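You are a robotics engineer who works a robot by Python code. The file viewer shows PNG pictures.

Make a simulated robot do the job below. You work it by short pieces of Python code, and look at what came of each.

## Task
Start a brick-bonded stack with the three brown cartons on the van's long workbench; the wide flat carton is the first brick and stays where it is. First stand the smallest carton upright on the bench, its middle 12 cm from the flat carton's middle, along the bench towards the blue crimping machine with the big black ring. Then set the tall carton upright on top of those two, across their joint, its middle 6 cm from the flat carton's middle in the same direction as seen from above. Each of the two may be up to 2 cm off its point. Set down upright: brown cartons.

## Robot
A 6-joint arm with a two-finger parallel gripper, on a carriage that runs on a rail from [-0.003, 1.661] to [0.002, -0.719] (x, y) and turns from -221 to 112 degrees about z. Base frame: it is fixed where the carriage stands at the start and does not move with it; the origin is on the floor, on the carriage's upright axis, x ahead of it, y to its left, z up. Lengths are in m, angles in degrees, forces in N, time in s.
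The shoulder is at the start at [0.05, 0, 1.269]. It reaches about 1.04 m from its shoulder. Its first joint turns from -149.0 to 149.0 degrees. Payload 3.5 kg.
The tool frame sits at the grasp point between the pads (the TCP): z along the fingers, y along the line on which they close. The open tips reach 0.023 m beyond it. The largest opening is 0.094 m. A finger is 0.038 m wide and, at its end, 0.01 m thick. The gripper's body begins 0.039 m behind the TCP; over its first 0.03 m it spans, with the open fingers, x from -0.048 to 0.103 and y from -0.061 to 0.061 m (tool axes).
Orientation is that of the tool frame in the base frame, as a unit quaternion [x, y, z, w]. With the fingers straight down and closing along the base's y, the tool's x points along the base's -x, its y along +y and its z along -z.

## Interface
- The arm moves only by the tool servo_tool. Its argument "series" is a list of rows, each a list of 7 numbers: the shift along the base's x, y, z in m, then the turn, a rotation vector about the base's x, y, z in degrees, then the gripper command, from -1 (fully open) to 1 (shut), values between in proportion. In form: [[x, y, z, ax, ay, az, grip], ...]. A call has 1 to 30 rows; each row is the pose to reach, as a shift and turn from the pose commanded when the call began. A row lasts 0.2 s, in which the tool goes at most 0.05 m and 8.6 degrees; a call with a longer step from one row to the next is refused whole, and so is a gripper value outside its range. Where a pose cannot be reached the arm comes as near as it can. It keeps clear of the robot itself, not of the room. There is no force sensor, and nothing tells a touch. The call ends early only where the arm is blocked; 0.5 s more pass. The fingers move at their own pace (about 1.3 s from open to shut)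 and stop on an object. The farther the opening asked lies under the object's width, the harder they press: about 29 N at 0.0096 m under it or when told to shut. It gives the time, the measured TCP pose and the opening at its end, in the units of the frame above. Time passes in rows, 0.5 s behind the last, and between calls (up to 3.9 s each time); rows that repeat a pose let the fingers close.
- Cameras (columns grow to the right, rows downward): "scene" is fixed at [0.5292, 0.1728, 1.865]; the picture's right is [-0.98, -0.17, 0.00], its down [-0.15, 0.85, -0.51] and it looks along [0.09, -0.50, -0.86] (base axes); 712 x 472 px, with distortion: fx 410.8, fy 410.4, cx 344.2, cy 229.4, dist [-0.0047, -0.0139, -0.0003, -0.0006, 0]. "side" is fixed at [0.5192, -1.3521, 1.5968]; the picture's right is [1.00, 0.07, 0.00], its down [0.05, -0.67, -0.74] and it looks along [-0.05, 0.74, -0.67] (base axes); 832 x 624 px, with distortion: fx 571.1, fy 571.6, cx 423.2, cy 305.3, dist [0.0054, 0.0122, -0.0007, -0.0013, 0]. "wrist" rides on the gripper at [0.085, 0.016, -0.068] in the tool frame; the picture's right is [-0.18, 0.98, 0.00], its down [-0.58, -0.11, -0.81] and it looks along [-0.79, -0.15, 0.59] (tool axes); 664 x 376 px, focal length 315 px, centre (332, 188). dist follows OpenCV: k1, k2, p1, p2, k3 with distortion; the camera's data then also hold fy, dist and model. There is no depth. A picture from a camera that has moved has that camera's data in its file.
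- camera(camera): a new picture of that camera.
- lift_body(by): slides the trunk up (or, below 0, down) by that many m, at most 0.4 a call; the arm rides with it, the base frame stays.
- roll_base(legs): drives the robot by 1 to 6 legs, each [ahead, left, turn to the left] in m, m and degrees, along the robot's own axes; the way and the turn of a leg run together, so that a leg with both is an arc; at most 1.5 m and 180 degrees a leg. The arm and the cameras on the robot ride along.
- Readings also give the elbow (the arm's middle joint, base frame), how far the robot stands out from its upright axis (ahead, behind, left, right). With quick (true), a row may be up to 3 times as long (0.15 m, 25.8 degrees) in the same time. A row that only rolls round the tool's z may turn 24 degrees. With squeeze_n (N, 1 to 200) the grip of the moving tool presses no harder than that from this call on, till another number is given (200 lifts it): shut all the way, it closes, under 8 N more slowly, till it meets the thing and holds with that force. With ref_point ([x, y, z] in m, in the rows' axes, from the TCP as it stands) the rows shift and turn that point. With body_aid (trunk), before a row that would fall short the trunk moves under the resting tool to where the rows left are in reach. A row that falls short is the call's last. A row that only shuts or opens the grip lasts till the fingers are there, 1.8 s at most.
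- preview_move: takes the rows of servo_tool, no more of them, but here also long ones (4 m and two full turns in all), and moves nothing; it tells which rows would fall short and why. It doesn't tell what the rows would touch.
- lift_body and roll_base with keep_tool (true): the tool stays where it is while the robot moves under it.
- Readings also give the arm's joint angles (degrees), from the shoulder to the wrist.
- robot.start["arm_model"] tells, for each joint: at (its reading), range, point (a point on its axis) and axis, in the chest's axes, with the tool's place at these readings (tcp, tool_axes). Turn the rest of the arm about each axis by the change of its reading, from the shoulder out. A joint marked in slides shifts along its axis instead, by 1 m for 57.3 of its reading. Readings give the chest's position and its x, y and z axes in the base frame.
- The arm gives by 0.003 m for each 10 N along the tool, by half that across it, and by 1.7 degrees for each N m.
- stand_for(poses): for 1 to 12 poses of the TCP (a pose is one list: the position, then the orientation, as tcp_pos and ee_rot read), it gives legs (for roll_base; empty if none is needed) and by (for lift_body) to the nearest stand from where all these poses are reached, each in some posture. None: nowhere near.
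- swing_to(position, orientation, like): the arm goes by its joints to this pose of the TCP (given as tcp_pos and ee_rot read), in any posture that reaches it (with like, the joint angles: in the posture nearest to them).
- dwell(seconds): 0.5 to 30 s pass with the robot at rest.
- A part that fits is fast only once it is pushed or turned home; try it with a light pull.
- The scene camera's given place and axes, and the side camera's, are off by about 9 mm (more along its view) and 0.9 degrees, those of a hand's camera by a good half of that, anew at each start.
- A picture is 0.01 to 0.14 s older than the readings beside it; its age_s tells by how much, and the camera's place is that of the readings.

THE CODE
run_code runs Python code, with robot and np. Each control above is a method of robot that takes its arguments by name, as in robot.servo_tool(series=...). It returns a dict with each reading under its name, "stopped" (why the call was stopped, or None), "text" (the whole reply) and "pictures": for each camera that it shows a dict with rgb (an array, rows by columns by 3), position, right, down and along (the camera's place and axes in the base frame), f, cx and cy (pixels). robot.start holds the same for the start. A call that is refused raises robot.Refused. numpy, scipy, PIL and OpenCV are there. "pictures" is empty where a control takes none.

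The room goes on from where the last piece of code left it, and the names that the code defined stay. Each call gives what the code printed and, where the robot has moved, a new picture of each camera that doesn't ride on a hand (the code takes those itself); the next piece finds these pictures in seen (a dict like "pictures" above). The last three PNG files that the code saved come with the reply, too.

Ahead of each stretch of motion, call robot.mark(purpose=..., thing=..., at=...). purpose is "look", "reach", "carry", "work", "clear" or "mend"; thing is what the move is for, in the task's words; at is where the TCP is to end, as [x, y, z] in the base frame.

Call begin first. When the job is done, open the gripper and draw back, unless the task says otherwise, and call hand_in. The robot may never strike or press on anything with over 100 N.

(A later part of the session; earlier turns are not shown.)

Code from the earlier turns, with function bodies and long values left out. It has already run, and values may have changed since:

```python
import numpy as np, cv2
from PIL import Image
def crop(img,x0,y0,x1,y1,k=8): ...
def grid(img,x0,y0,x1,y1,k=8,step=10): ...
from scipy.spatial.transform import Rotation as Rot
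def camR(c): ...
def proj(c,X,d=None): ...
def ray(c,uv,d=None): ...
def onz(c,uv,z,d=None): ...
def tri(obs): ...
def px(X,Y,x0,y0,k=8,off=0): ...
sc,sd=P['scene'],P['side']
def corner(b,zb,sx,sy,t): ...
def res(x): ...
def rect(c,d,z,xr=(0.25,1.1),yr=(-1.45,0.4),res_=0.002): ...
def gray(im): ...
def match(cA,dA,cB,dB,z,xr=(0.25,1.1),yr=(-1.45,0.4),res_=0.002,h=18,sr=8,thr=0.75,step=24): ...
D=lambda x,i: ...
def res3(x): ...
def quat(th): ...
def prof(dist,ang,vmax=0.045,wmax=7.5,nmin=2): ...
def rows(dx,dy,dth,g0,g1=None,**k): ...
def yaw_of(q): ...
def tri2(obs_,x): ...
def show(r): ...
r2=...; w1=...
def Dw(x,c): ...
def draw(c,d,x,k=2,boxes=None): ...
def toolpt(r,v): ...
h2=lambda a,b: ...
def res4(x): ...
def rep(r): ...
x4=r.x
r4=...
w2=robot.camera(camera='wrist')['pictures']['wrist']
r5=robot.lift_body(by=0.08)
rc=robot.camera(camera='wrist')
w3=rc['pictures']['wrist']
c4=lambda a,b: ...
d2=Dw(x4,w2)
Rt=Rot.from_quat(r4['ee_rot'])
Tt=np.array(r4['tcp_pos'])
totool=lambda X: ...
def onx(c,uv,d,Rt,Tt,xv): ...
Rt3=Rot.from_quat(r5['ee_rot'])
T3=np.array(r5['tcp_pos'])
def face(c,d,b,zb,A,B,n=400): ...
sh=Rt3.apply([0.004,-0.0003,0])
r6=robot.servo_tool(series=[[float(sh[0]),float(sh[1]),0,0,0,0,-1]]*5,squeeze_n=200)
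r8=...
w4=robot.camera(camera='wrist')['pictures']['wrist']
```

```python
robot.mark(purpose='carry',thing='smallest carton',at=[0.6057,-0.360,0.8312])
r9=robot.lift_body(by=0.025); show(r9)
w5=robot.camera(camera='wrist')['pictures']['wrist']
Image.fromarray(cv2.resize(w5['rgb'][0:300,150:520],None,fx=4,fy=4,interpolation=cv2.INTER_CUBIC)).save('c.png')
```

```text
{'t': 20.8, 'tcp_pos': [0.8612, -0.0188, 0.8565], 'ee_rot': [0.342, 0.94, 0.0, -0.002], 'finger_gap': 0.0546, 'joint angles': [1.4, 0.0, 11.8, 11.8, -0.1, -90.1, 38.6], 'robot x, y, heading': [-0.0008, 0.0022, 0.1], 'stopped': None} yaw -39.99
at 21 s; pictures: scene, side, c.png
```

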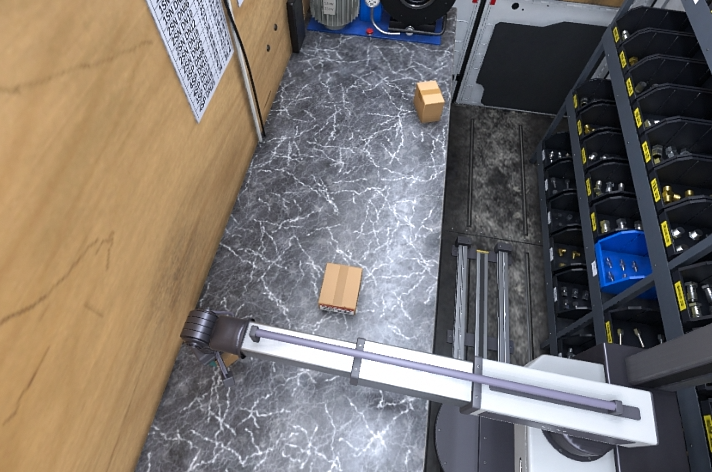

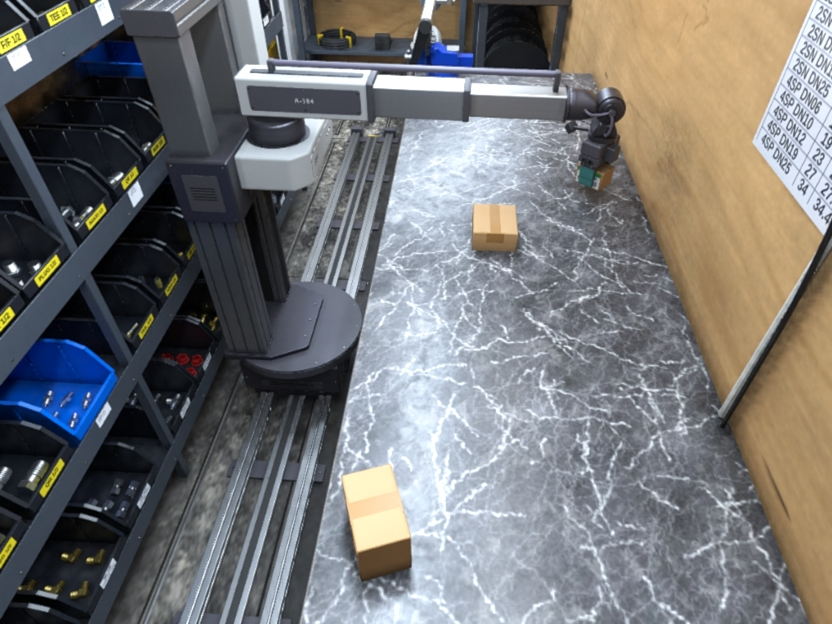

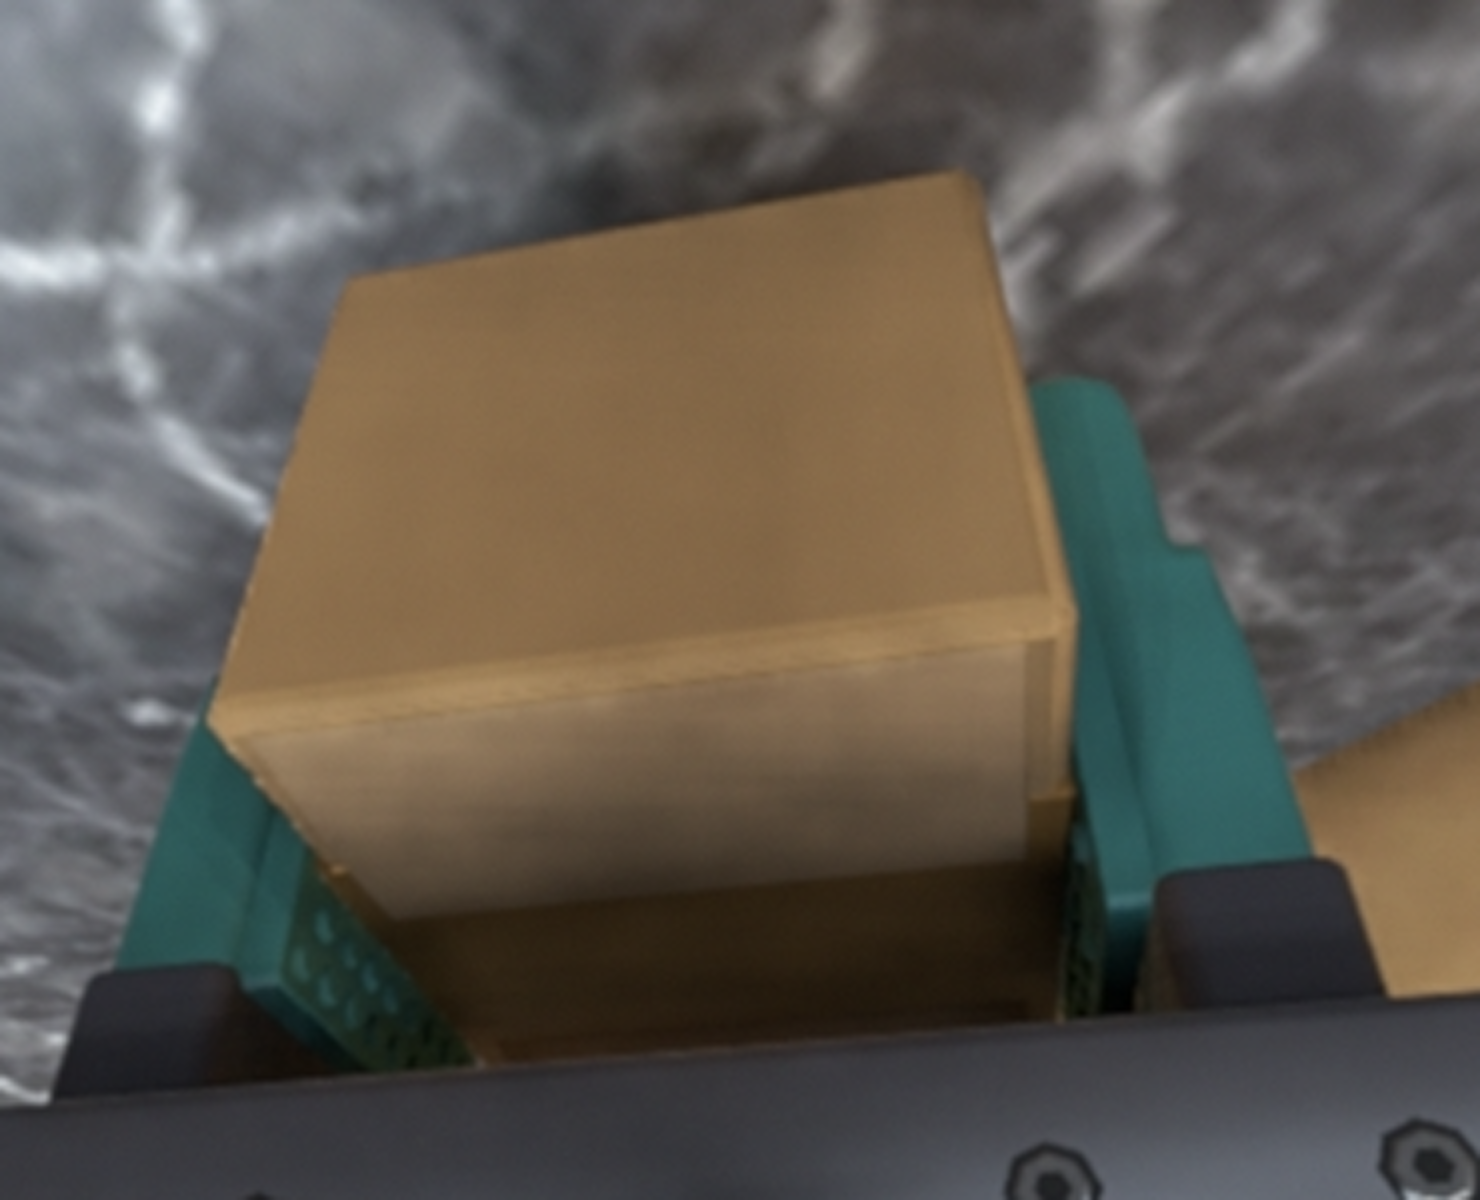

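```python
Rt=Rot.from_quat(r8['ee_rot']); Tt=np.array(r8['tcp_pos'])
tp=Rt.inv().apply(onz(w4,[c4(208,718),c4(1077,610)],0.8485,Dw(x4,w4))-Tt); bt=Rt.inv().apply(onz(w4,[c4(349,280),c4(968,170)],0.7993,Dw(x4,w4))-Tt)
print(tp,bt); offx=np.r_[tp[:,0],bt[:,0]].mean()-0.0733/2; print('carton centre along tool x',offx)
tgt=np.array([0.6057,-0.2397-0.12-offx])
def bez_rows(p0,ctrl,p1,dth,g,vmax=0.035,turn_end=1.0):
    t=np.linspace(0,1,400)[:,None]
    C=(1-t)**2*p0+2*t*(1-t)*ctrl+t**2*p1
    L=np.r_[0,np.cumsum(np.linalg.norm(np.diff(C,axis=0),axis=1))]
    u=prof(L[-1],dth/turn_end,vmax=vmax)
    X=np.c_[np.interp(u*L[-1],L,C[:,0]),np.interp(u*L[-1],L,C[:,1])]-p0
    a=np.clip(u/turn_end,0,1); a=0.5*a+0.5*(3*a**2-2*a**3)
    return [[float(x_),float(y_),0.,0.,0.,float(dth*a_),g] for (x_,y_),a_ in zip(X,a)]
p0=np.array(r9['tcp_pos'][:2]); th0=yaw_of(r9['ee_rot'])
ser=bez_rows(p0,np.array([0.83,-0.385]),tgt,-89.8-th0,1.0,vmax=0.033,turn_end=0.85)
def clear(ser):
    out=[]
    pts=[(a,b) for a in np.linspace(-.038,.038,9) for b in (-.028,.028)]+[(a,b) for a in (-.019,0,.019) for b in (-.047,.047)]+[(a,b) for a in (-.038,.038) for b in np.linspace(-.028,.028,7)]
    pts=np.array(pts)
    for r_ in ser:
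        th=np.radians(th0+r_[5]); Rm=np.array([[np.cos(th),-np.sin(th)],[np.sin(th),np.cos(th)]])
        Q=p0+r_[:2]+pts@Rm.T-x4[:2]
        out.append(np.linalg.norm(np.maximum(np.abs(Q)-x4[3:5]/2,0),axis=1).min())
    return np.array(out)
print(clear(ser)); pv=robot.preview_move(series=ser)['text']; print(len(ser),pv)
if 'every row' in pv and clear(ser).min()>0.018:
    r10=robot.servo_tool(series=ser); show(r10)
    w6=robot.camera(camera='wrist')['pictures']['wrist']
    Image.fromarray(cv2.resize(w6['rgb'],None,fx=2,fy=2,interpolation=cv2.INTER_CUBIC)).save('c.png')
```

```text
[[ 0.0361 -0.0263 -0.0172]
 [ 0.0362  0.0272 -0.0173]] [[ 0.0349 -0.0265  0.032 ]
 [ 0.0352  0.0267  0.0319]]
carton centre along tool x -0.0010550867809498293
[0.2083 0.1963 0.1795 0.1616 0.1459 0.1335 0.1235 0.112  0.0983 0.0821 0.0628 0.0423 0.0308 0.0178 0.0228 0.0236 0.0226 0.0219]
18 every row is in reach
at 21 s; pictures: scene, side
```

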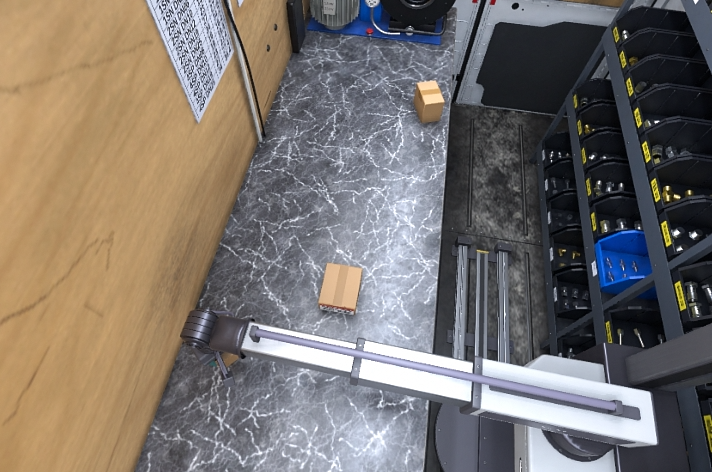

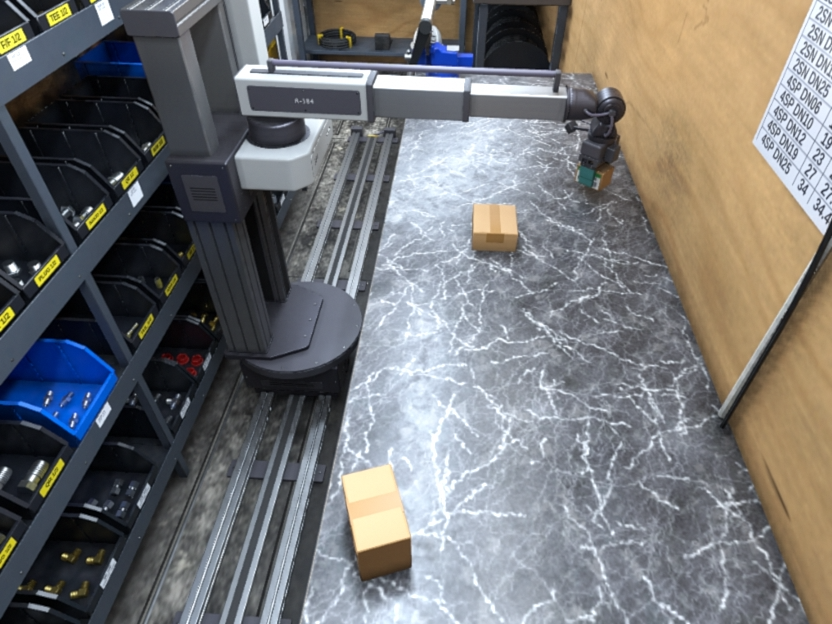

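```python
ser=bez_rows(p0,np.array([0.82,-0.44]),tgt,-89.8-th0,1.0,vmax=0.033,turn_end=0.8)
print(clear(ser)); pv=robot.preview_move(series=ser)['text']; print(len(ser),pv)
if 'every row' in pv and clear(ser).min()>0.02:
    r10=robot.servo_tool(series=ser); show(r10)
    w6=robot.camera(camera='wrist')['pictures']['wrist']
    Image.fromarray(cv2.resize(w6['rgb'][0:300,150:520],None,fx=4,fy=4,interpolation=cv2.INTER_CUBIC)).save('c.png')
```

```text
[0.2083 0.1965 0.18   0.1624 0.1473 0.1356 0.127  0.1177 0.107  0.0945 0.0794 0.0633 0.0519 0.0415 0.0346 0.0341 0.0291 0.024  0.0219]
19 every row is in reach
{'t': 25.1, 'tcp_pos': [0.6059, -0.3579, 0.856], 'ee_rot': [0.705, 0.709, 0.001, -0.001], 'finger_gap': 0.0546, 'joint angles': [32.8, 0.0, 7.5, 7.5, 0.2, -90.1, 56.8], 'robot x, y, heading': [-0.0008, 0.0022, 0.1], 'stopped': None} yaw -89.68
at 25 s; pictures: scene, side, c.png
```

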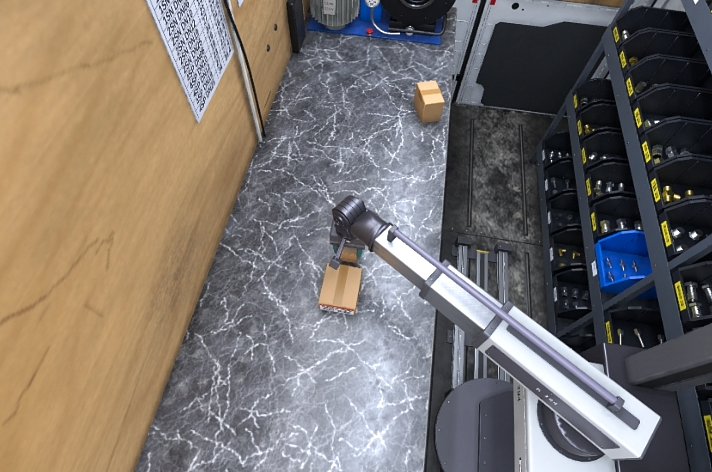

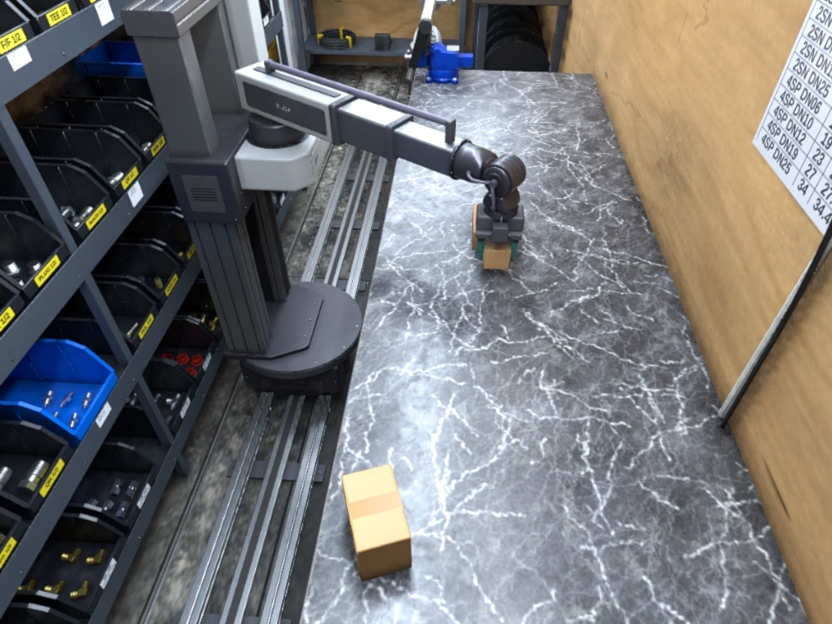

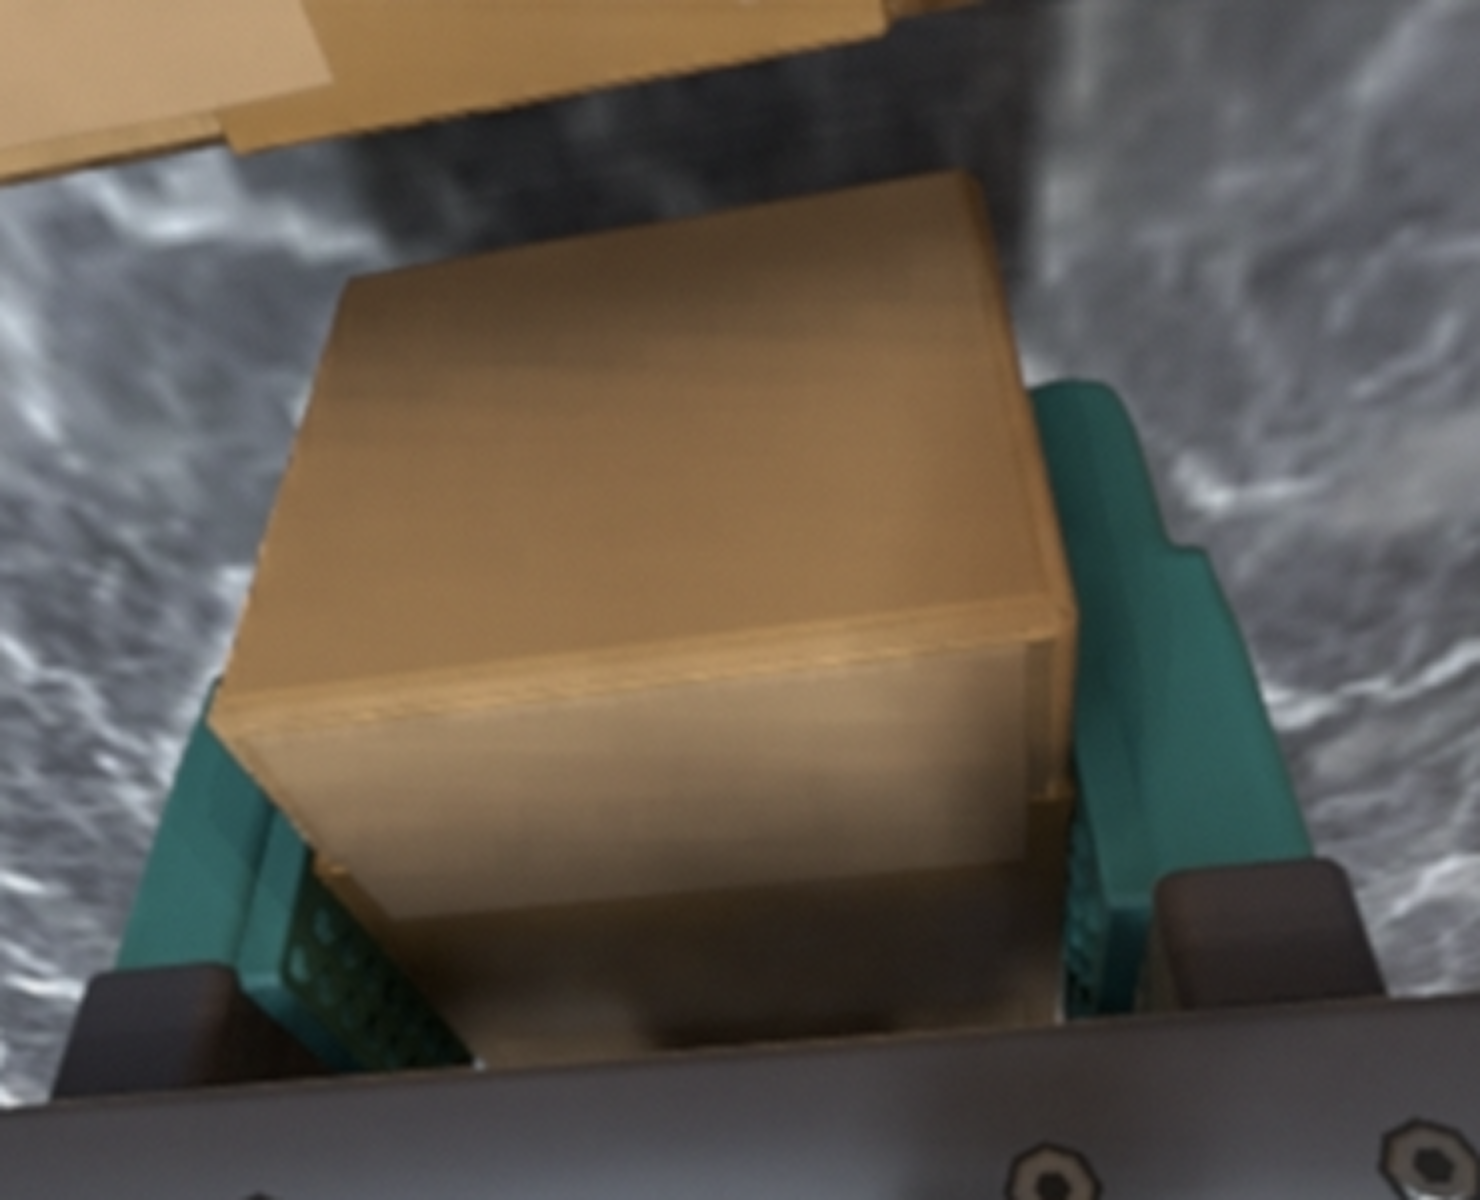

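```python
e=onz(w6,[c4(0,183),c4(240,155),c4(885,37)],0.8485,Dw(x4,w6)); print(e,'model edge y',x4[1]-x4[4]/2)
if abs(e[:,1].mean()-(x4[1]-x4[4]/2))<0.005:
    r11=robot.lift_body(by=round(0.8307-r10['tcp_pos'][2],4)); show(r11)
    w7=robot.camera(camera='wrist')['pictures']['wrist']
    Image.fromarray(cv2.resize(w7['rgb'][0:300,150:520],None,fx=4,fy=4,interpolation=cv2.INTER_CUBIC)).save('c.png')
    if r11['tcp_pos'][2]<0.8325:
        robot.mark(purpose='clear',thing='smallest carton',at=[0.606,-0.358,0.95])
        r12=robot.servo_tool(series=[[0,0,0,0,0,0,-1]]); show(r12)
        if r12['finger_gap']>0.085:
            r13=robot.lift_body(by=0.12); show(r13)
            w8=robot.camera(camera='wrist')['pictures']['wrist']
            Image.fromarray(cv2.resize(w8['rgb'],None,fx=2,fy=2,interpolation=cv2.INTER_CUBIC)).save('a.png')
```

```text
[[ 0.5682 -0.2995  0.8485]
 [ 0.5841 -0.3005  0.8485]
 [ 0.6242 -0.3006  0.8485]] model edge y -0.2986451176715612
{'t': 26.1, 'tcp_pos': [0.6055, -0.3579, 0.8316], 'ee_rot': [0.705, 0.709, 0.001, -0.001], 'finger_gap': 0.0546, 'joint angles': [32.8, 0.0, 7.5, 7.5, 0.2, -90.1, 56.8], 'robot x, y, heading': [-0.0008, 0.0022, 0.1], 'stopped': None} yaw -89.68
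{'t': 27.1, 'tcp_pos': [0.6043, -0.3575, 0.8303], 'ee_rot': [0.705, 0.709, 0.001, -0.001], 'finger_gap': 0.0939, 'joint angles': [32.8, 0.0, 7.5, 7.5, 0.2, -90.1, 56.8], 'robot x, y, heading': [-0.0008, 0.0022, 0.1], 'stopped': None} yaw -89.68
{'t': 29.1, 'tcp_pos': [0.6052, -0.358, 0.9485], 'ee_rot': [0.705, 0.709, 0.001, -0.001], 'finger_gap': 0.0939, 'joint angles': [32.8, 0.0, 7.5, 7.5, 0.2, -90.1, 56.8], 'robot x, y, heading': [-0.0008, 0.0022, 0.1], 'stopped': None} yaw -89.68
at 29 s; pictures: scene, side, c.png, a.png
```

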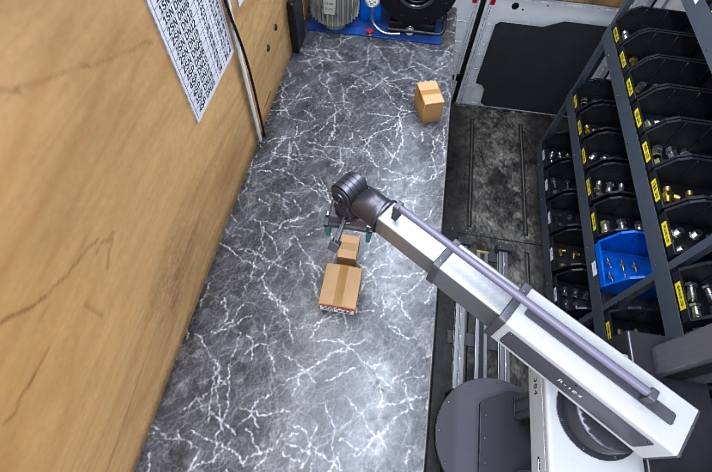

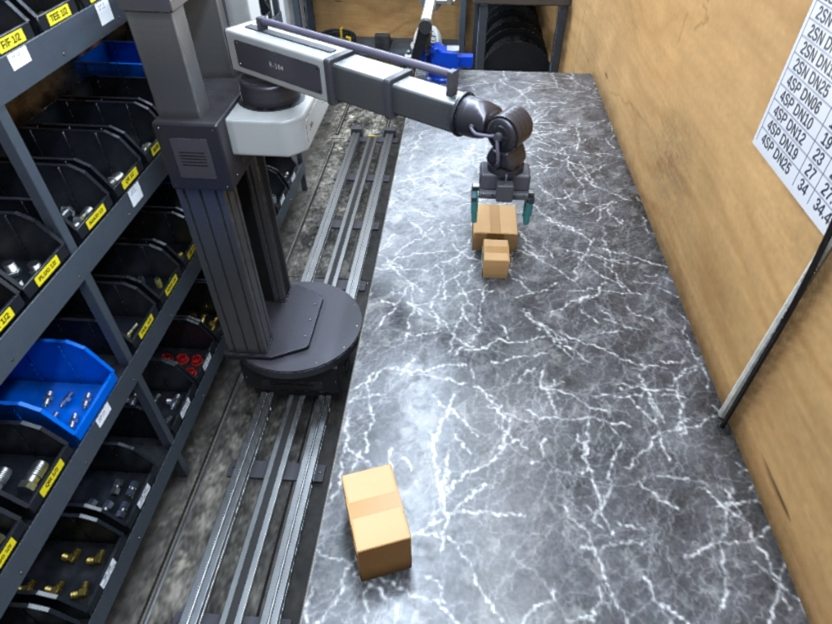

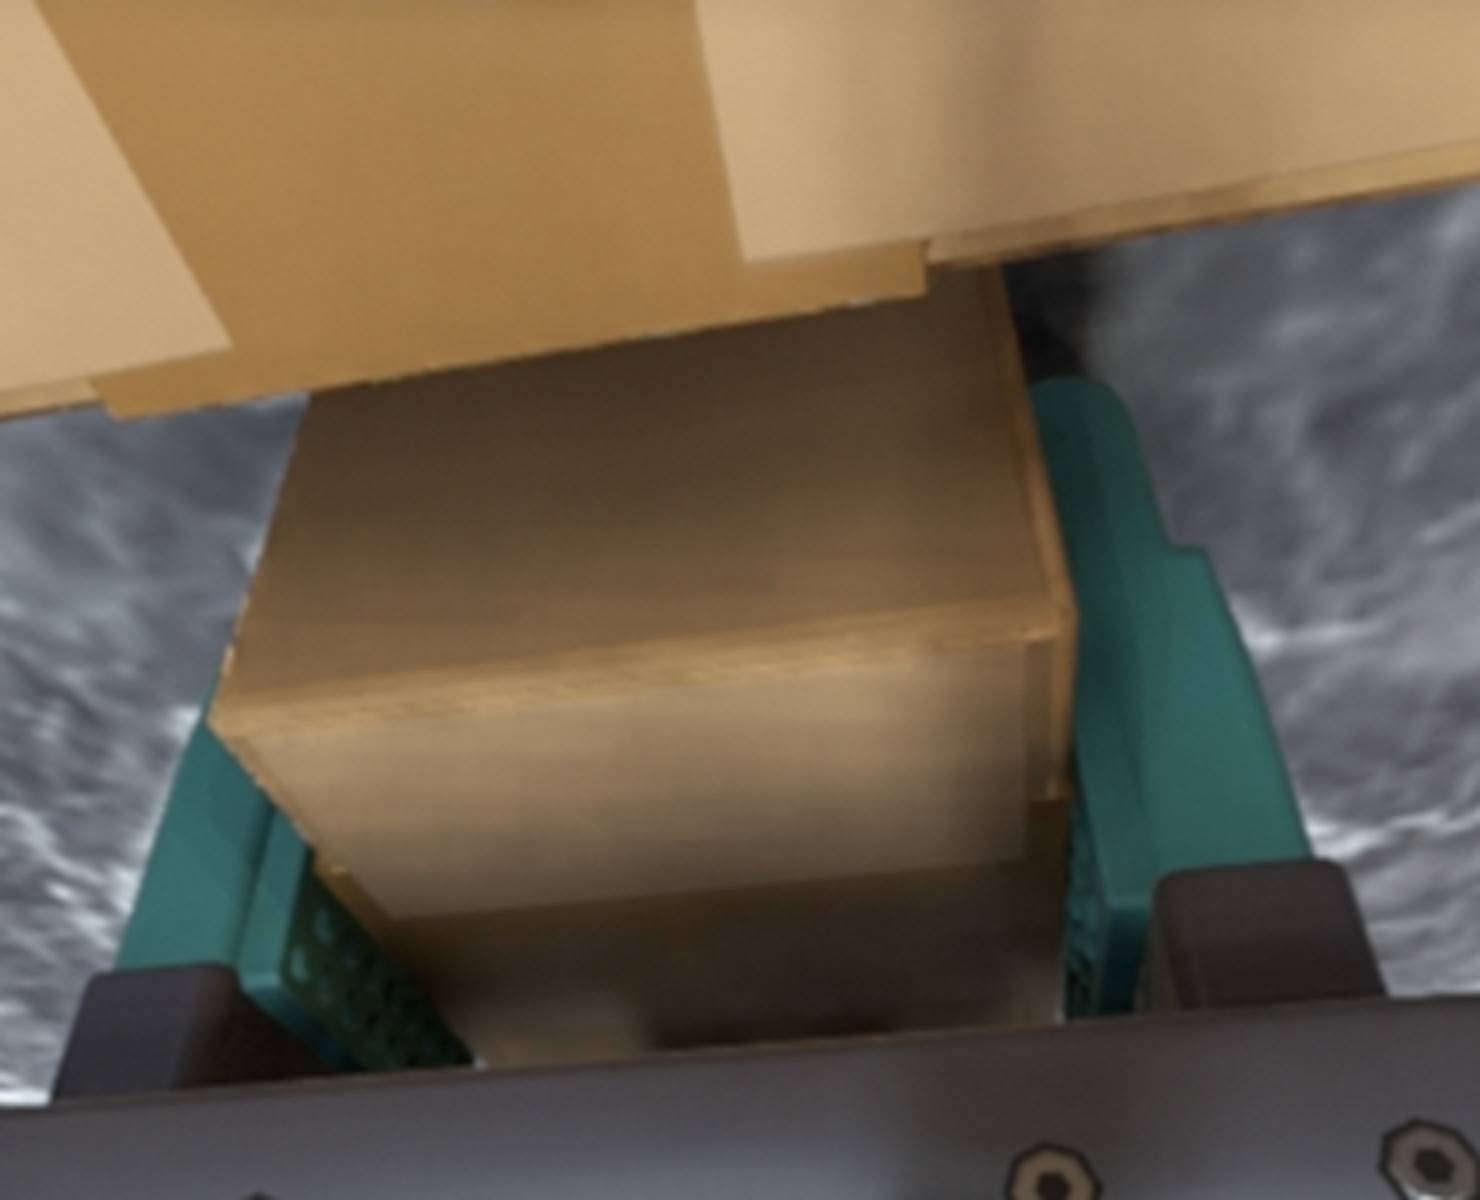

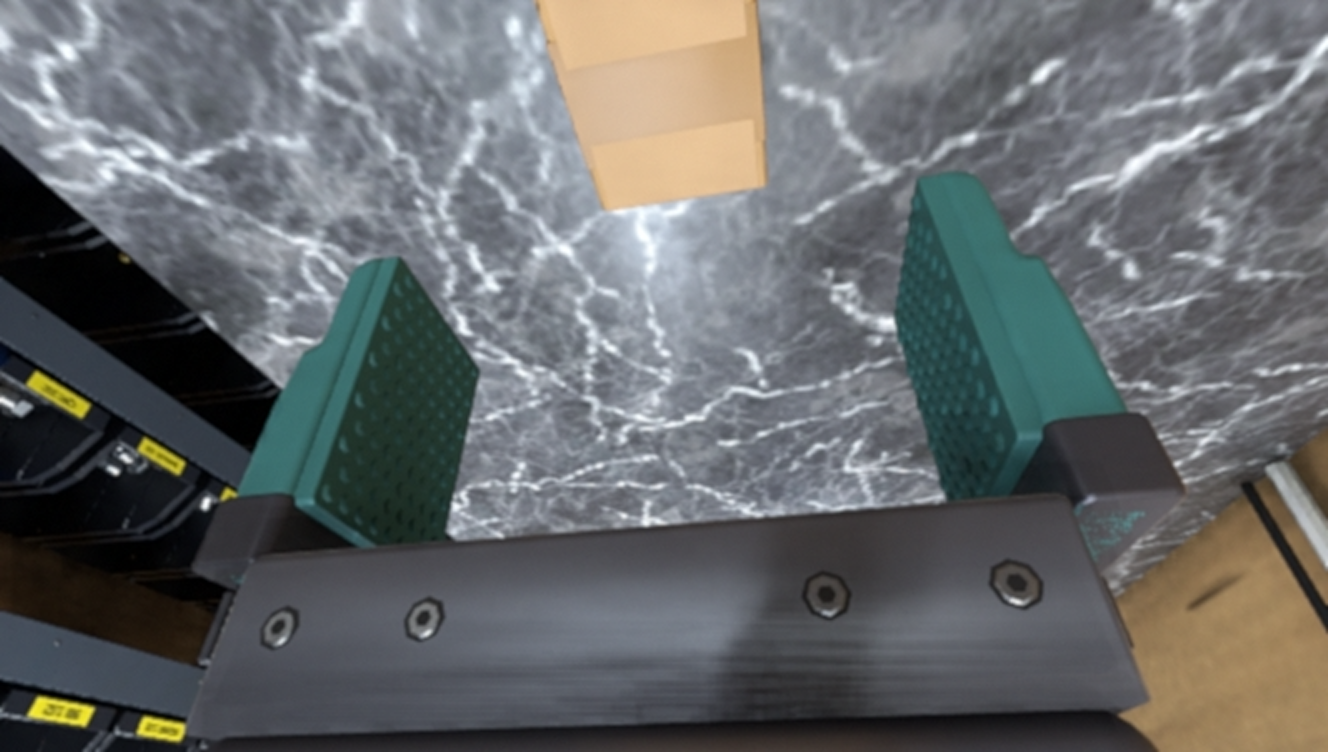

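```python
e=onz(w8,[h2(605,211),h2(766,186)],0.8485,Dw(x4,w8)); print('small far edge',e,'centre y',e[:,1].mean()+0.0733/2,'from flat',e[:,0].mean()-x4[0],e[:,1].mean()+0.0733/2-x4[1])
robot.mark(purpose='reach',thing='tall carton',at=[0.4303,-0.9824,0.860])
r14=robot.roll_base(legs=[[0,-0.33,0]]); show(r14); print(r14['text'])
p=r14['tcp_pos']
for v in [0.04,0.037,0.034,0.03]:
    ser=rows(0.4303-p[0],-0.9824-p[1],-69.5-yaw_of(r14['ee_rot']),-1,vmax=v)
    pv=robot.preview_move(series=ser)['text']; print(v,len(ser),pv)
    if 'every row' in pv: break
if r14['stopped'] is None and 'every row' in pv and p[2]>0.94:
    r15=robot.servo_tool(series=ser); show(r15)
    w9=robot.camera(camera='wrist')['pictures']['wrist']
    Image.fromarray(draw(w9,Dw(x4,w9),x4)).save('a.png')
```

```text
small far edge [[ 0.578  -0.3951  0.8485]
 [ 0.6313 -0.3946  0.8485]] centre y -0.35820329526402334 from flat -0.0008744202058799111 -0.11849113052811552
{'t': 31.5, 'tcp_pos': [0.6048, -0.6834, 0.9505], 'ee_rot': [0.705, 0.71, 0.001, -0.001], 'finger_gap': 0.0939, 'joint angles': [32.8, 0.0, 7.5, 7.5, 0.2, -90.1, 56.8], 'robot x, y, heading': [-0.0007, -0.3267, -0.2], 'stopped': None} yaw -89.6
t: 31.5
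tcp_pos: [0.6048, -0.6834, 0.9505]
ee_rot: [0.705, 0.71, 0.001, -0.001]
finger_gap: 0.0939
joint angles: [32.8, 0.0, 7.5, 7.5, 0.2, -90.1, 56.8]
elbow: [0.5176, -0.6295, 1.122]
trunk travel left (down, up): [-0.647, 0.323]
robot x, y, heading: [-0.0007, -0.3267, -0.2]
stands out: [0.667, 0.219, 2.196, 0.605]
chest position: [0.0008, -0.3256, 1.1224]
chest axes: [[1.0, -0.0024, 0.0], [0.0024, 1.0, 0.0001], [0.0, -0.0001, 1.0]]
0.04 12 every row is in reach
{'t': 34.7, 'tcp_pos': [0.4312, -0.9837, 0.949], 'ee_rot': [0.57, 0.822, 0.002, -0.003], 'finger_gap': 0.0939, 'joint angles': [59.9, 0.0, 10.4, 10.4, 0.1, -90.4, 9.5], 'robot x, y, heading': [-0.0011, -0.3223, 0.1], 'stopped': None} yaw -69.48
at 35 s; pictures: scene, side, a.png
```

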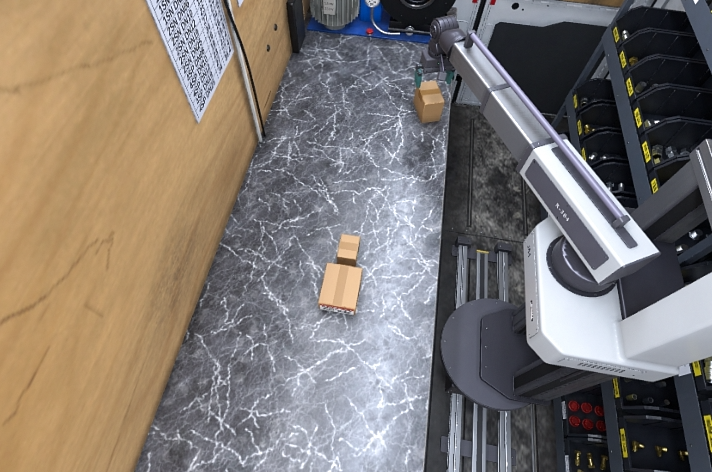

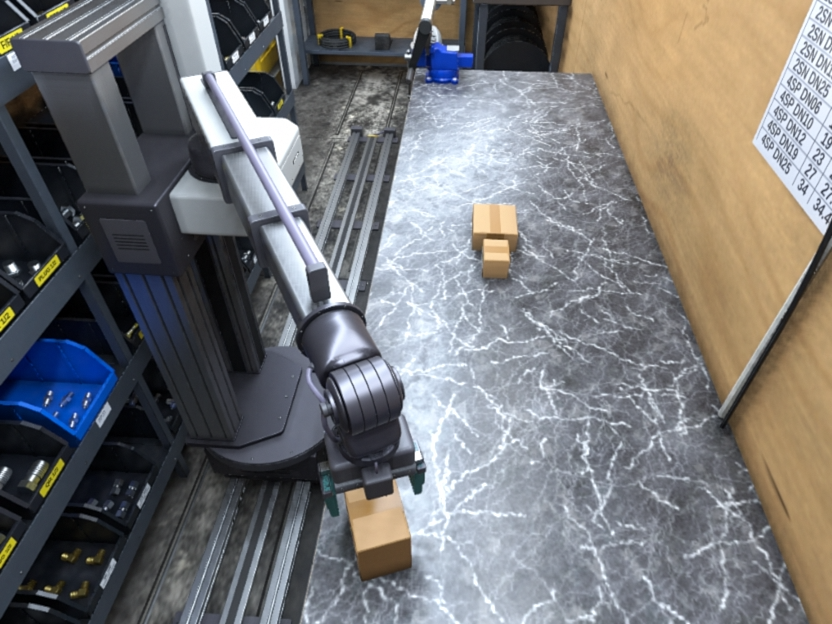

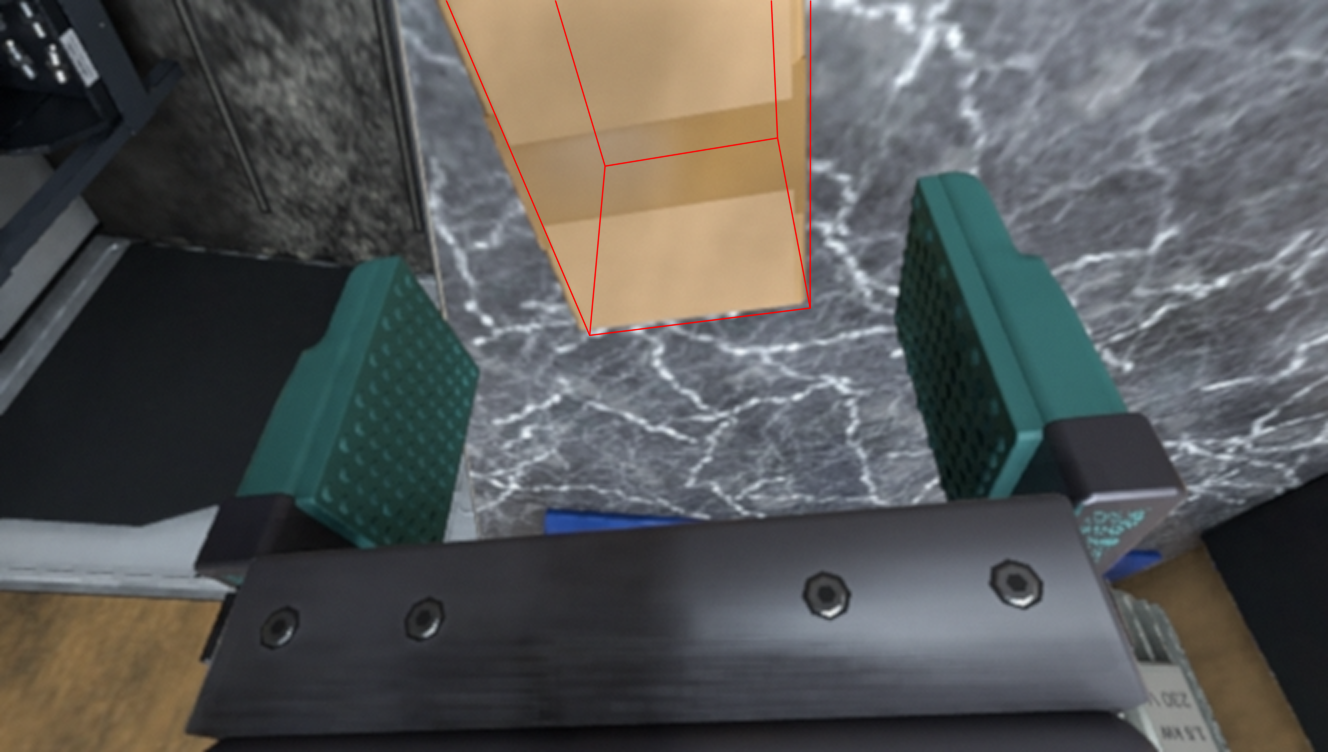

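```python
Rt=Rot.from_quat(r15['ee_rot']); Tt=np.array(r15['tcp_pos'])
e=Rt.inv().apply(onz(w9,[h2(586,329),h2(806,302),h2(440,0),h2(804,0)],0.888,Dw(x4,w9))-Tt); print(e)
if abs(e[:,1].mean())<0.005:
    r16=robot.lift_body(by=round(0.859-r15['tcp_pos'][2],4)); show(r16)
    if r16['stopped'] is None:
        r17=robot.servo_tool(series=[[0,0,0,0,0,0,1]]); show(r17)
    w10=robot.camera(camera='wrist')['pictures']['wrist']
    Image.fromarray(draw(w10,Dw(x4,w10),x4)).save('a.png')
```

```text
[[-0.0504 -0.0348  0.0606]
 [-0.0506  0.0326  0.0606]
 [ 0.0465 -0.0357  0.0613]
 [ 0.0339  0.0326  0.0612]]
{'t': 36.3, 'tcp_pos': [0.432, -0.9842, 0.8605], 'ee_rot': [0.57, 0.822, 0.002, -0.003], 'finger_gap': 0.0939, 'joint angles': [59.9, 0.0, 10.3, 10.3, 0.1, -90.4, 9.5], 'robot x, y, heading': [-0.0011, -0.3222, 0.1], 'stopped': None} yaw -69.48
{'t': 37.8, 'tcp_pos': [0.4319, -0.9843, 0.8605], 'ee_rot': [0.57, 0.822, 0.002, -0.003], 'finger_gap': 0.0689, 'joint angles': [59.9, 0.0, 10.3, 10.3, 0.1, -90.4, 9.5], 'robot x, y, heading': [-0.0011, -0.3222, 0.1], 'stopped': None} yaw -69.48
at 38 s; pictures: scene, side, a.png
```

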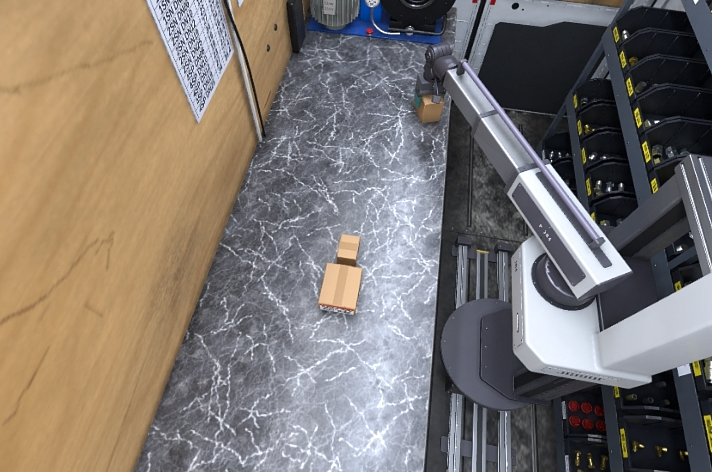

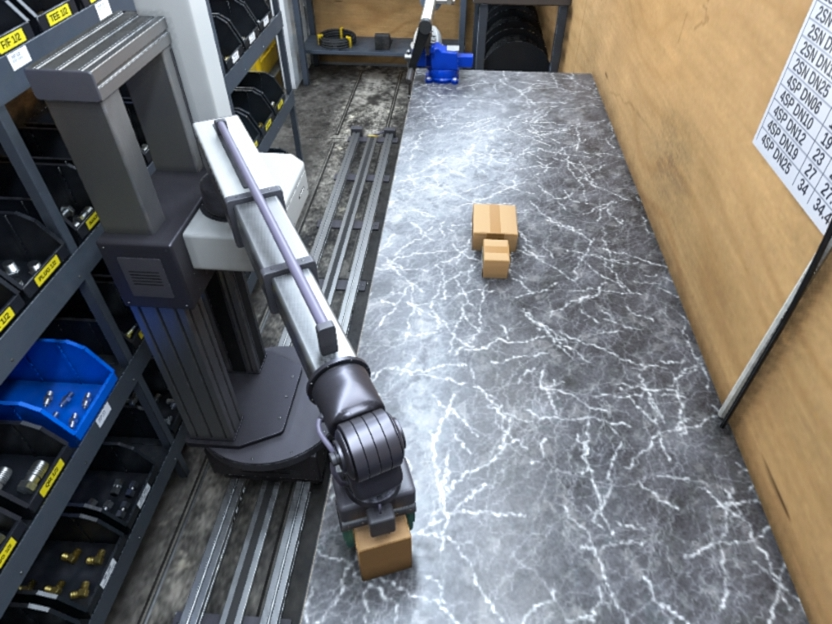

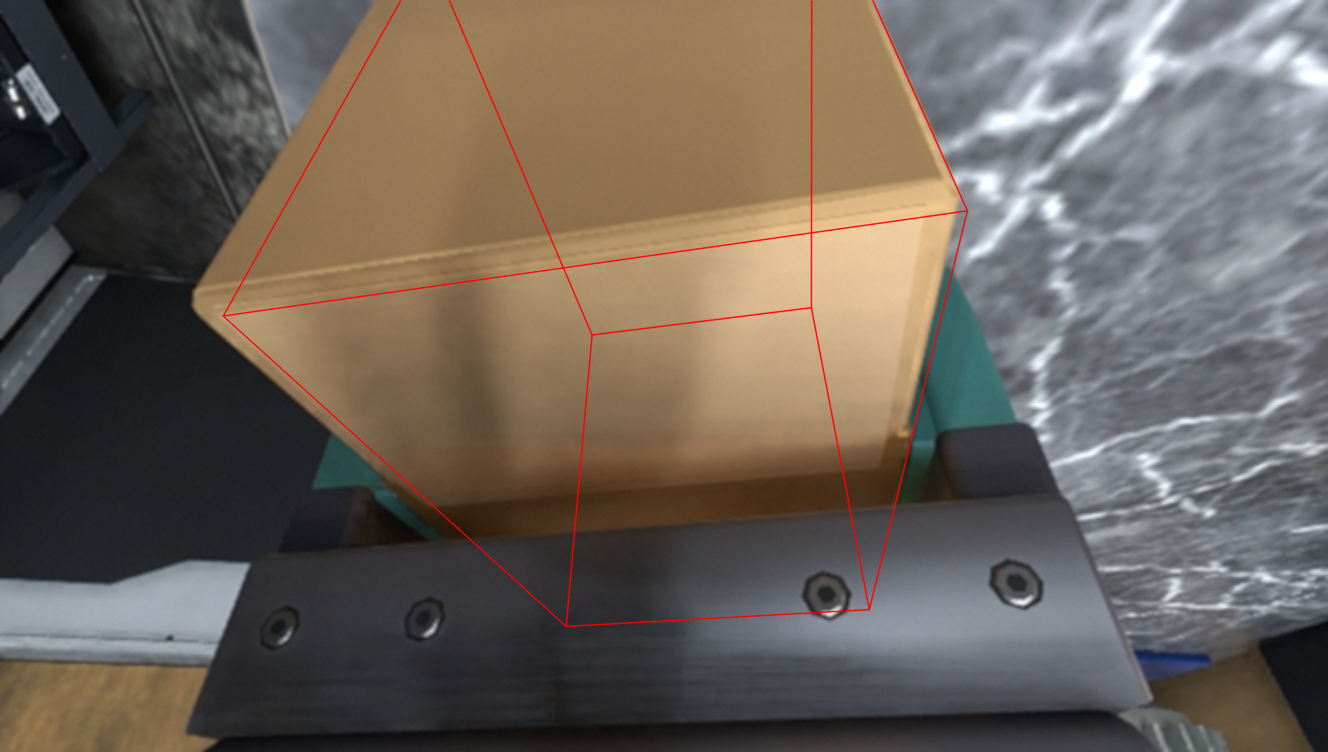

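```python
robot.mark(purpose='carry',thing='tall carton',at=[0.6055,-0.307,0.910])
r18=robot.lift_body(by=0.075); show(r18)
w11=robot.camera(camera='wrist')['pictures']['wrist']
Image.fromarray(np.vstack([cv2.resize(w['rgb'],None,fx=2,fy=2,interpolation=cv2.INTER_CUBIC) for w in (w10,w11)])).save('a.png')
```

```text
{'t': 39.3, 'tcp_pos': [0.4303, -0.984, 0.9354], 'ee_rot': [0.57, 0.822, 0.002, -0.003], 'finger_gap': 0.0689, 'joint angles': [59.9, 0.0, 10.4, 10.4, 0.0, -90.3, 9.5], 'robot x, y, heading': [-0.001, -0.3223, 0.1], 'stopped': None} yaw -69.48
at 39 s; pictures: scene, side, a.png
```

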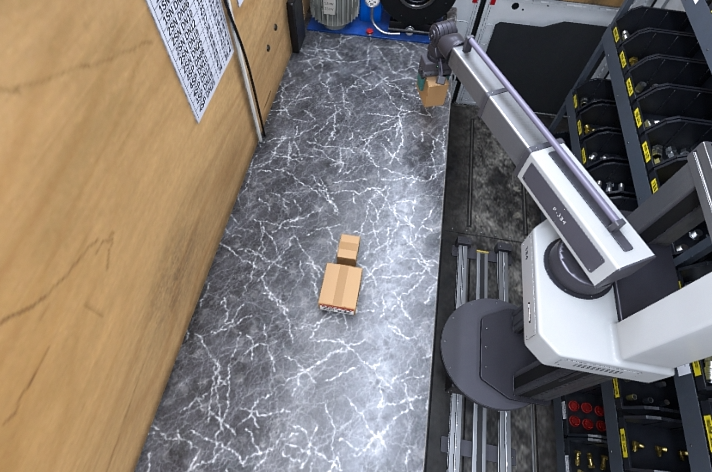

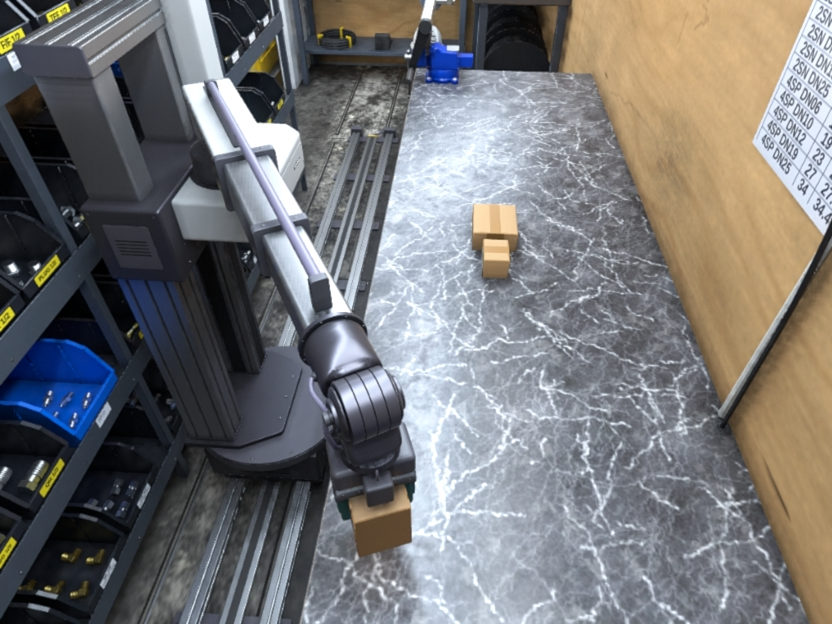

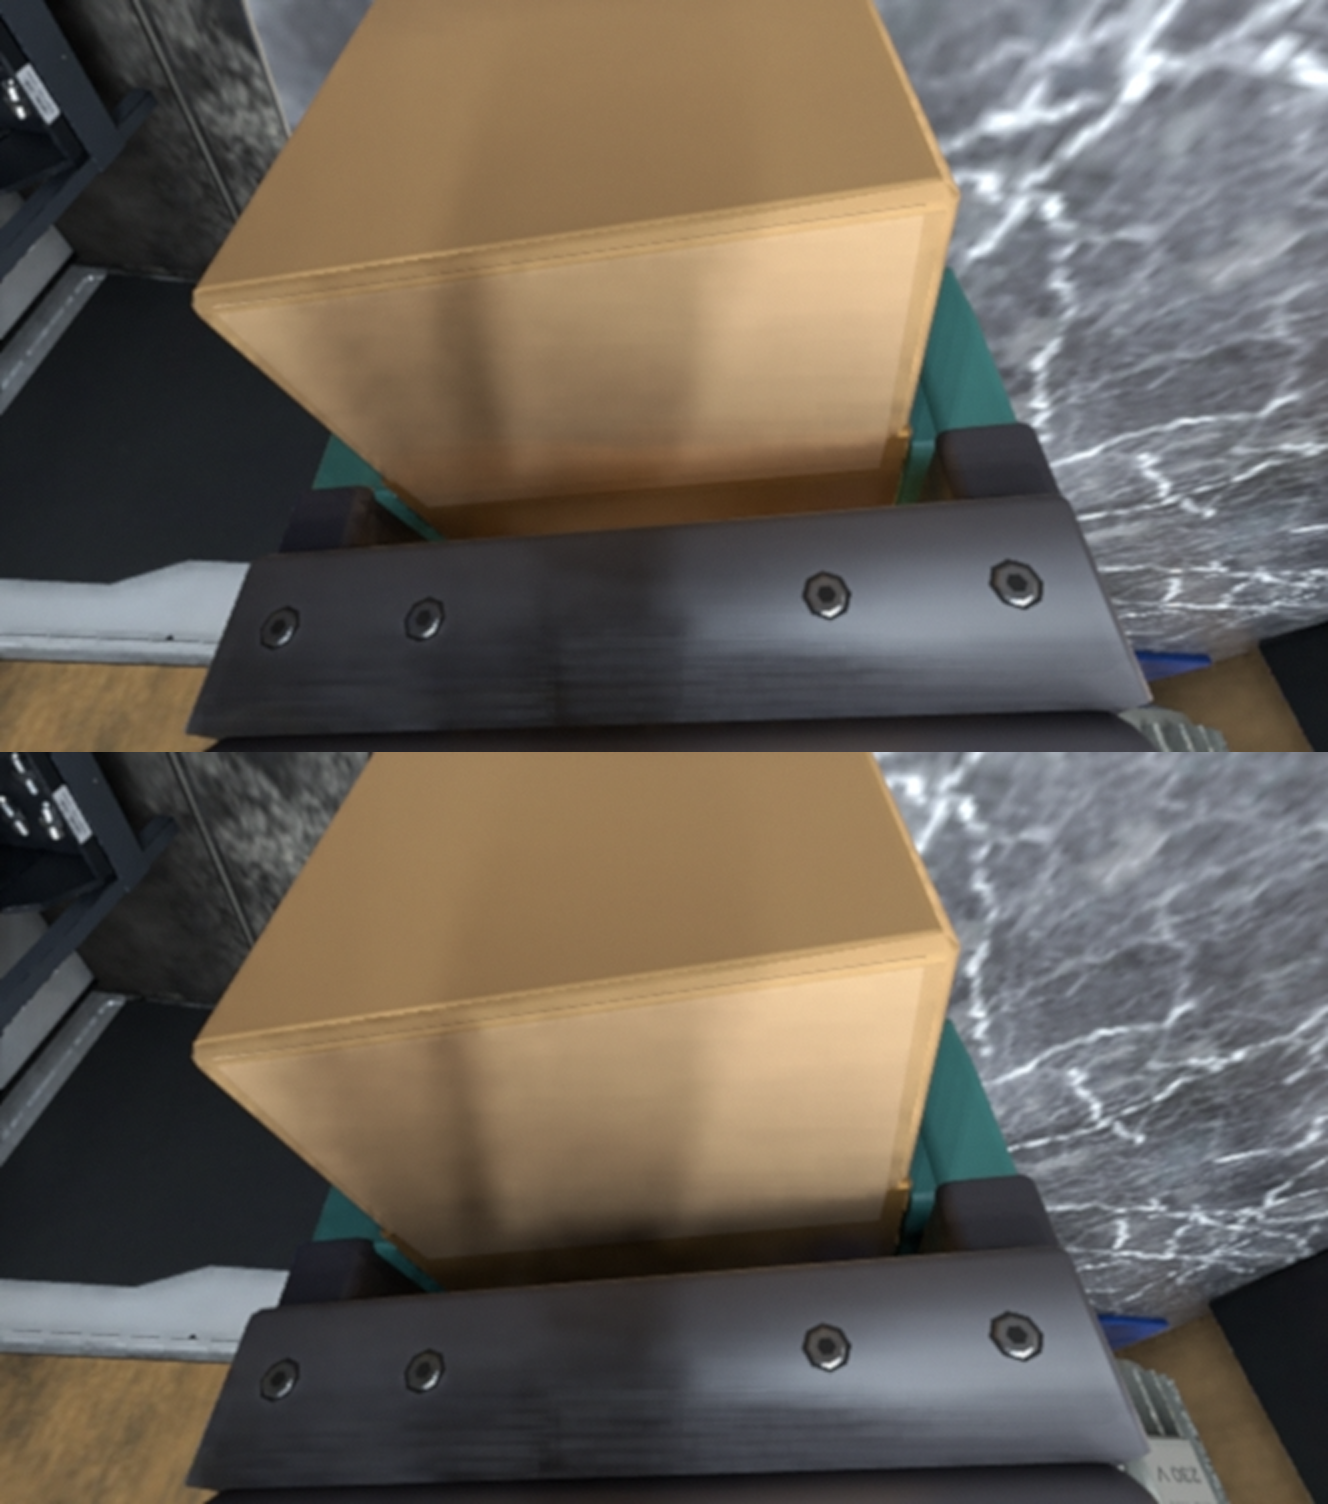

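```python
Rt=Rot.from_quat(r17['ee_rot']); Tt=np.array(r17['tcp_pos'])
e=Rt.inv().apply(onz(w10,[h2(192,300),h2(959,192)],0.8881,Dw(x4,w10))-Tt); print(e)
offx=0.5*((e[:,0].mean()-0.1083/2)+0.0037); print(offx)
tgt=np.array([0.6055,-0.2397-0.063-offx])
p=r18['tcp_pos']
for v in [0.037,0.034,0.03]:
    ser=rows(tgt[0]-p[0],tgt[1]-p[1],-89.7-yaw_of(r18['ee_rot']),1,vmax=v)
    pv=robot.preview_move(series=ser)['text']; print(v,len(ser),pv)
    if 'every row' in pv: break
if 'every row' in pv:
    r19=robot.servo_tool(series=ser); show(r19)
    w12=robot.camera(camera='wrist')['pictures']['wrist']
    s12=robot.camera(camera='side')['pictures']['side']; c12=robot.camera(camera='scene')['pictures']['scene']
    T=np.array(r19['tcp_pos']); zb=0.7993+T[2]-0.8605
    bx=[(x4[0:6],x4[18]),(np.r_[0.6046,-0.3582,np.radians(90.3),x4[9:12]],x4[18]),(np.r_[T[0],T[1]+offx,np.radians(0.3),x4[15:18]],zb)]
    A=draw(s12,D(x4,1),x4,6,bx)[150*6:300*6,440*6:560*6]; B=draw(c12,D(x4,0),x4,6,bx)[180*6:330*6,290*6:410*6]
    Image.fromarray(np.hstack([A,B])).save('a.png')
    Image.fromarray(draw(w12,Dw(x4,w12),x4,2,bx)).save('b.png')
```

```text
[[ 0.059  -0.0363 -0.0272]
 [ 0.0586  0.0323 -0.0272]]
0.004186233602637138
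0.037 22 every row is in reach
{'t': 44.0, 'tcp_pos': [0.6062, -0.3058, 0.9357], 'ee_rot': [0.705, 0.709, 0.001, -0.002], 'finger_gap': 0.0689, 'joint angles': [-2.0, 0.0, 4.5, 4.5, 0.3, -90.0, 91.5], 'robot x, y, heading': [-0.0011, -0.3223, 0.1], 'stopped': None} yaw -89.68
at 44 s; pictures: scene, side, a.png, b.png
```

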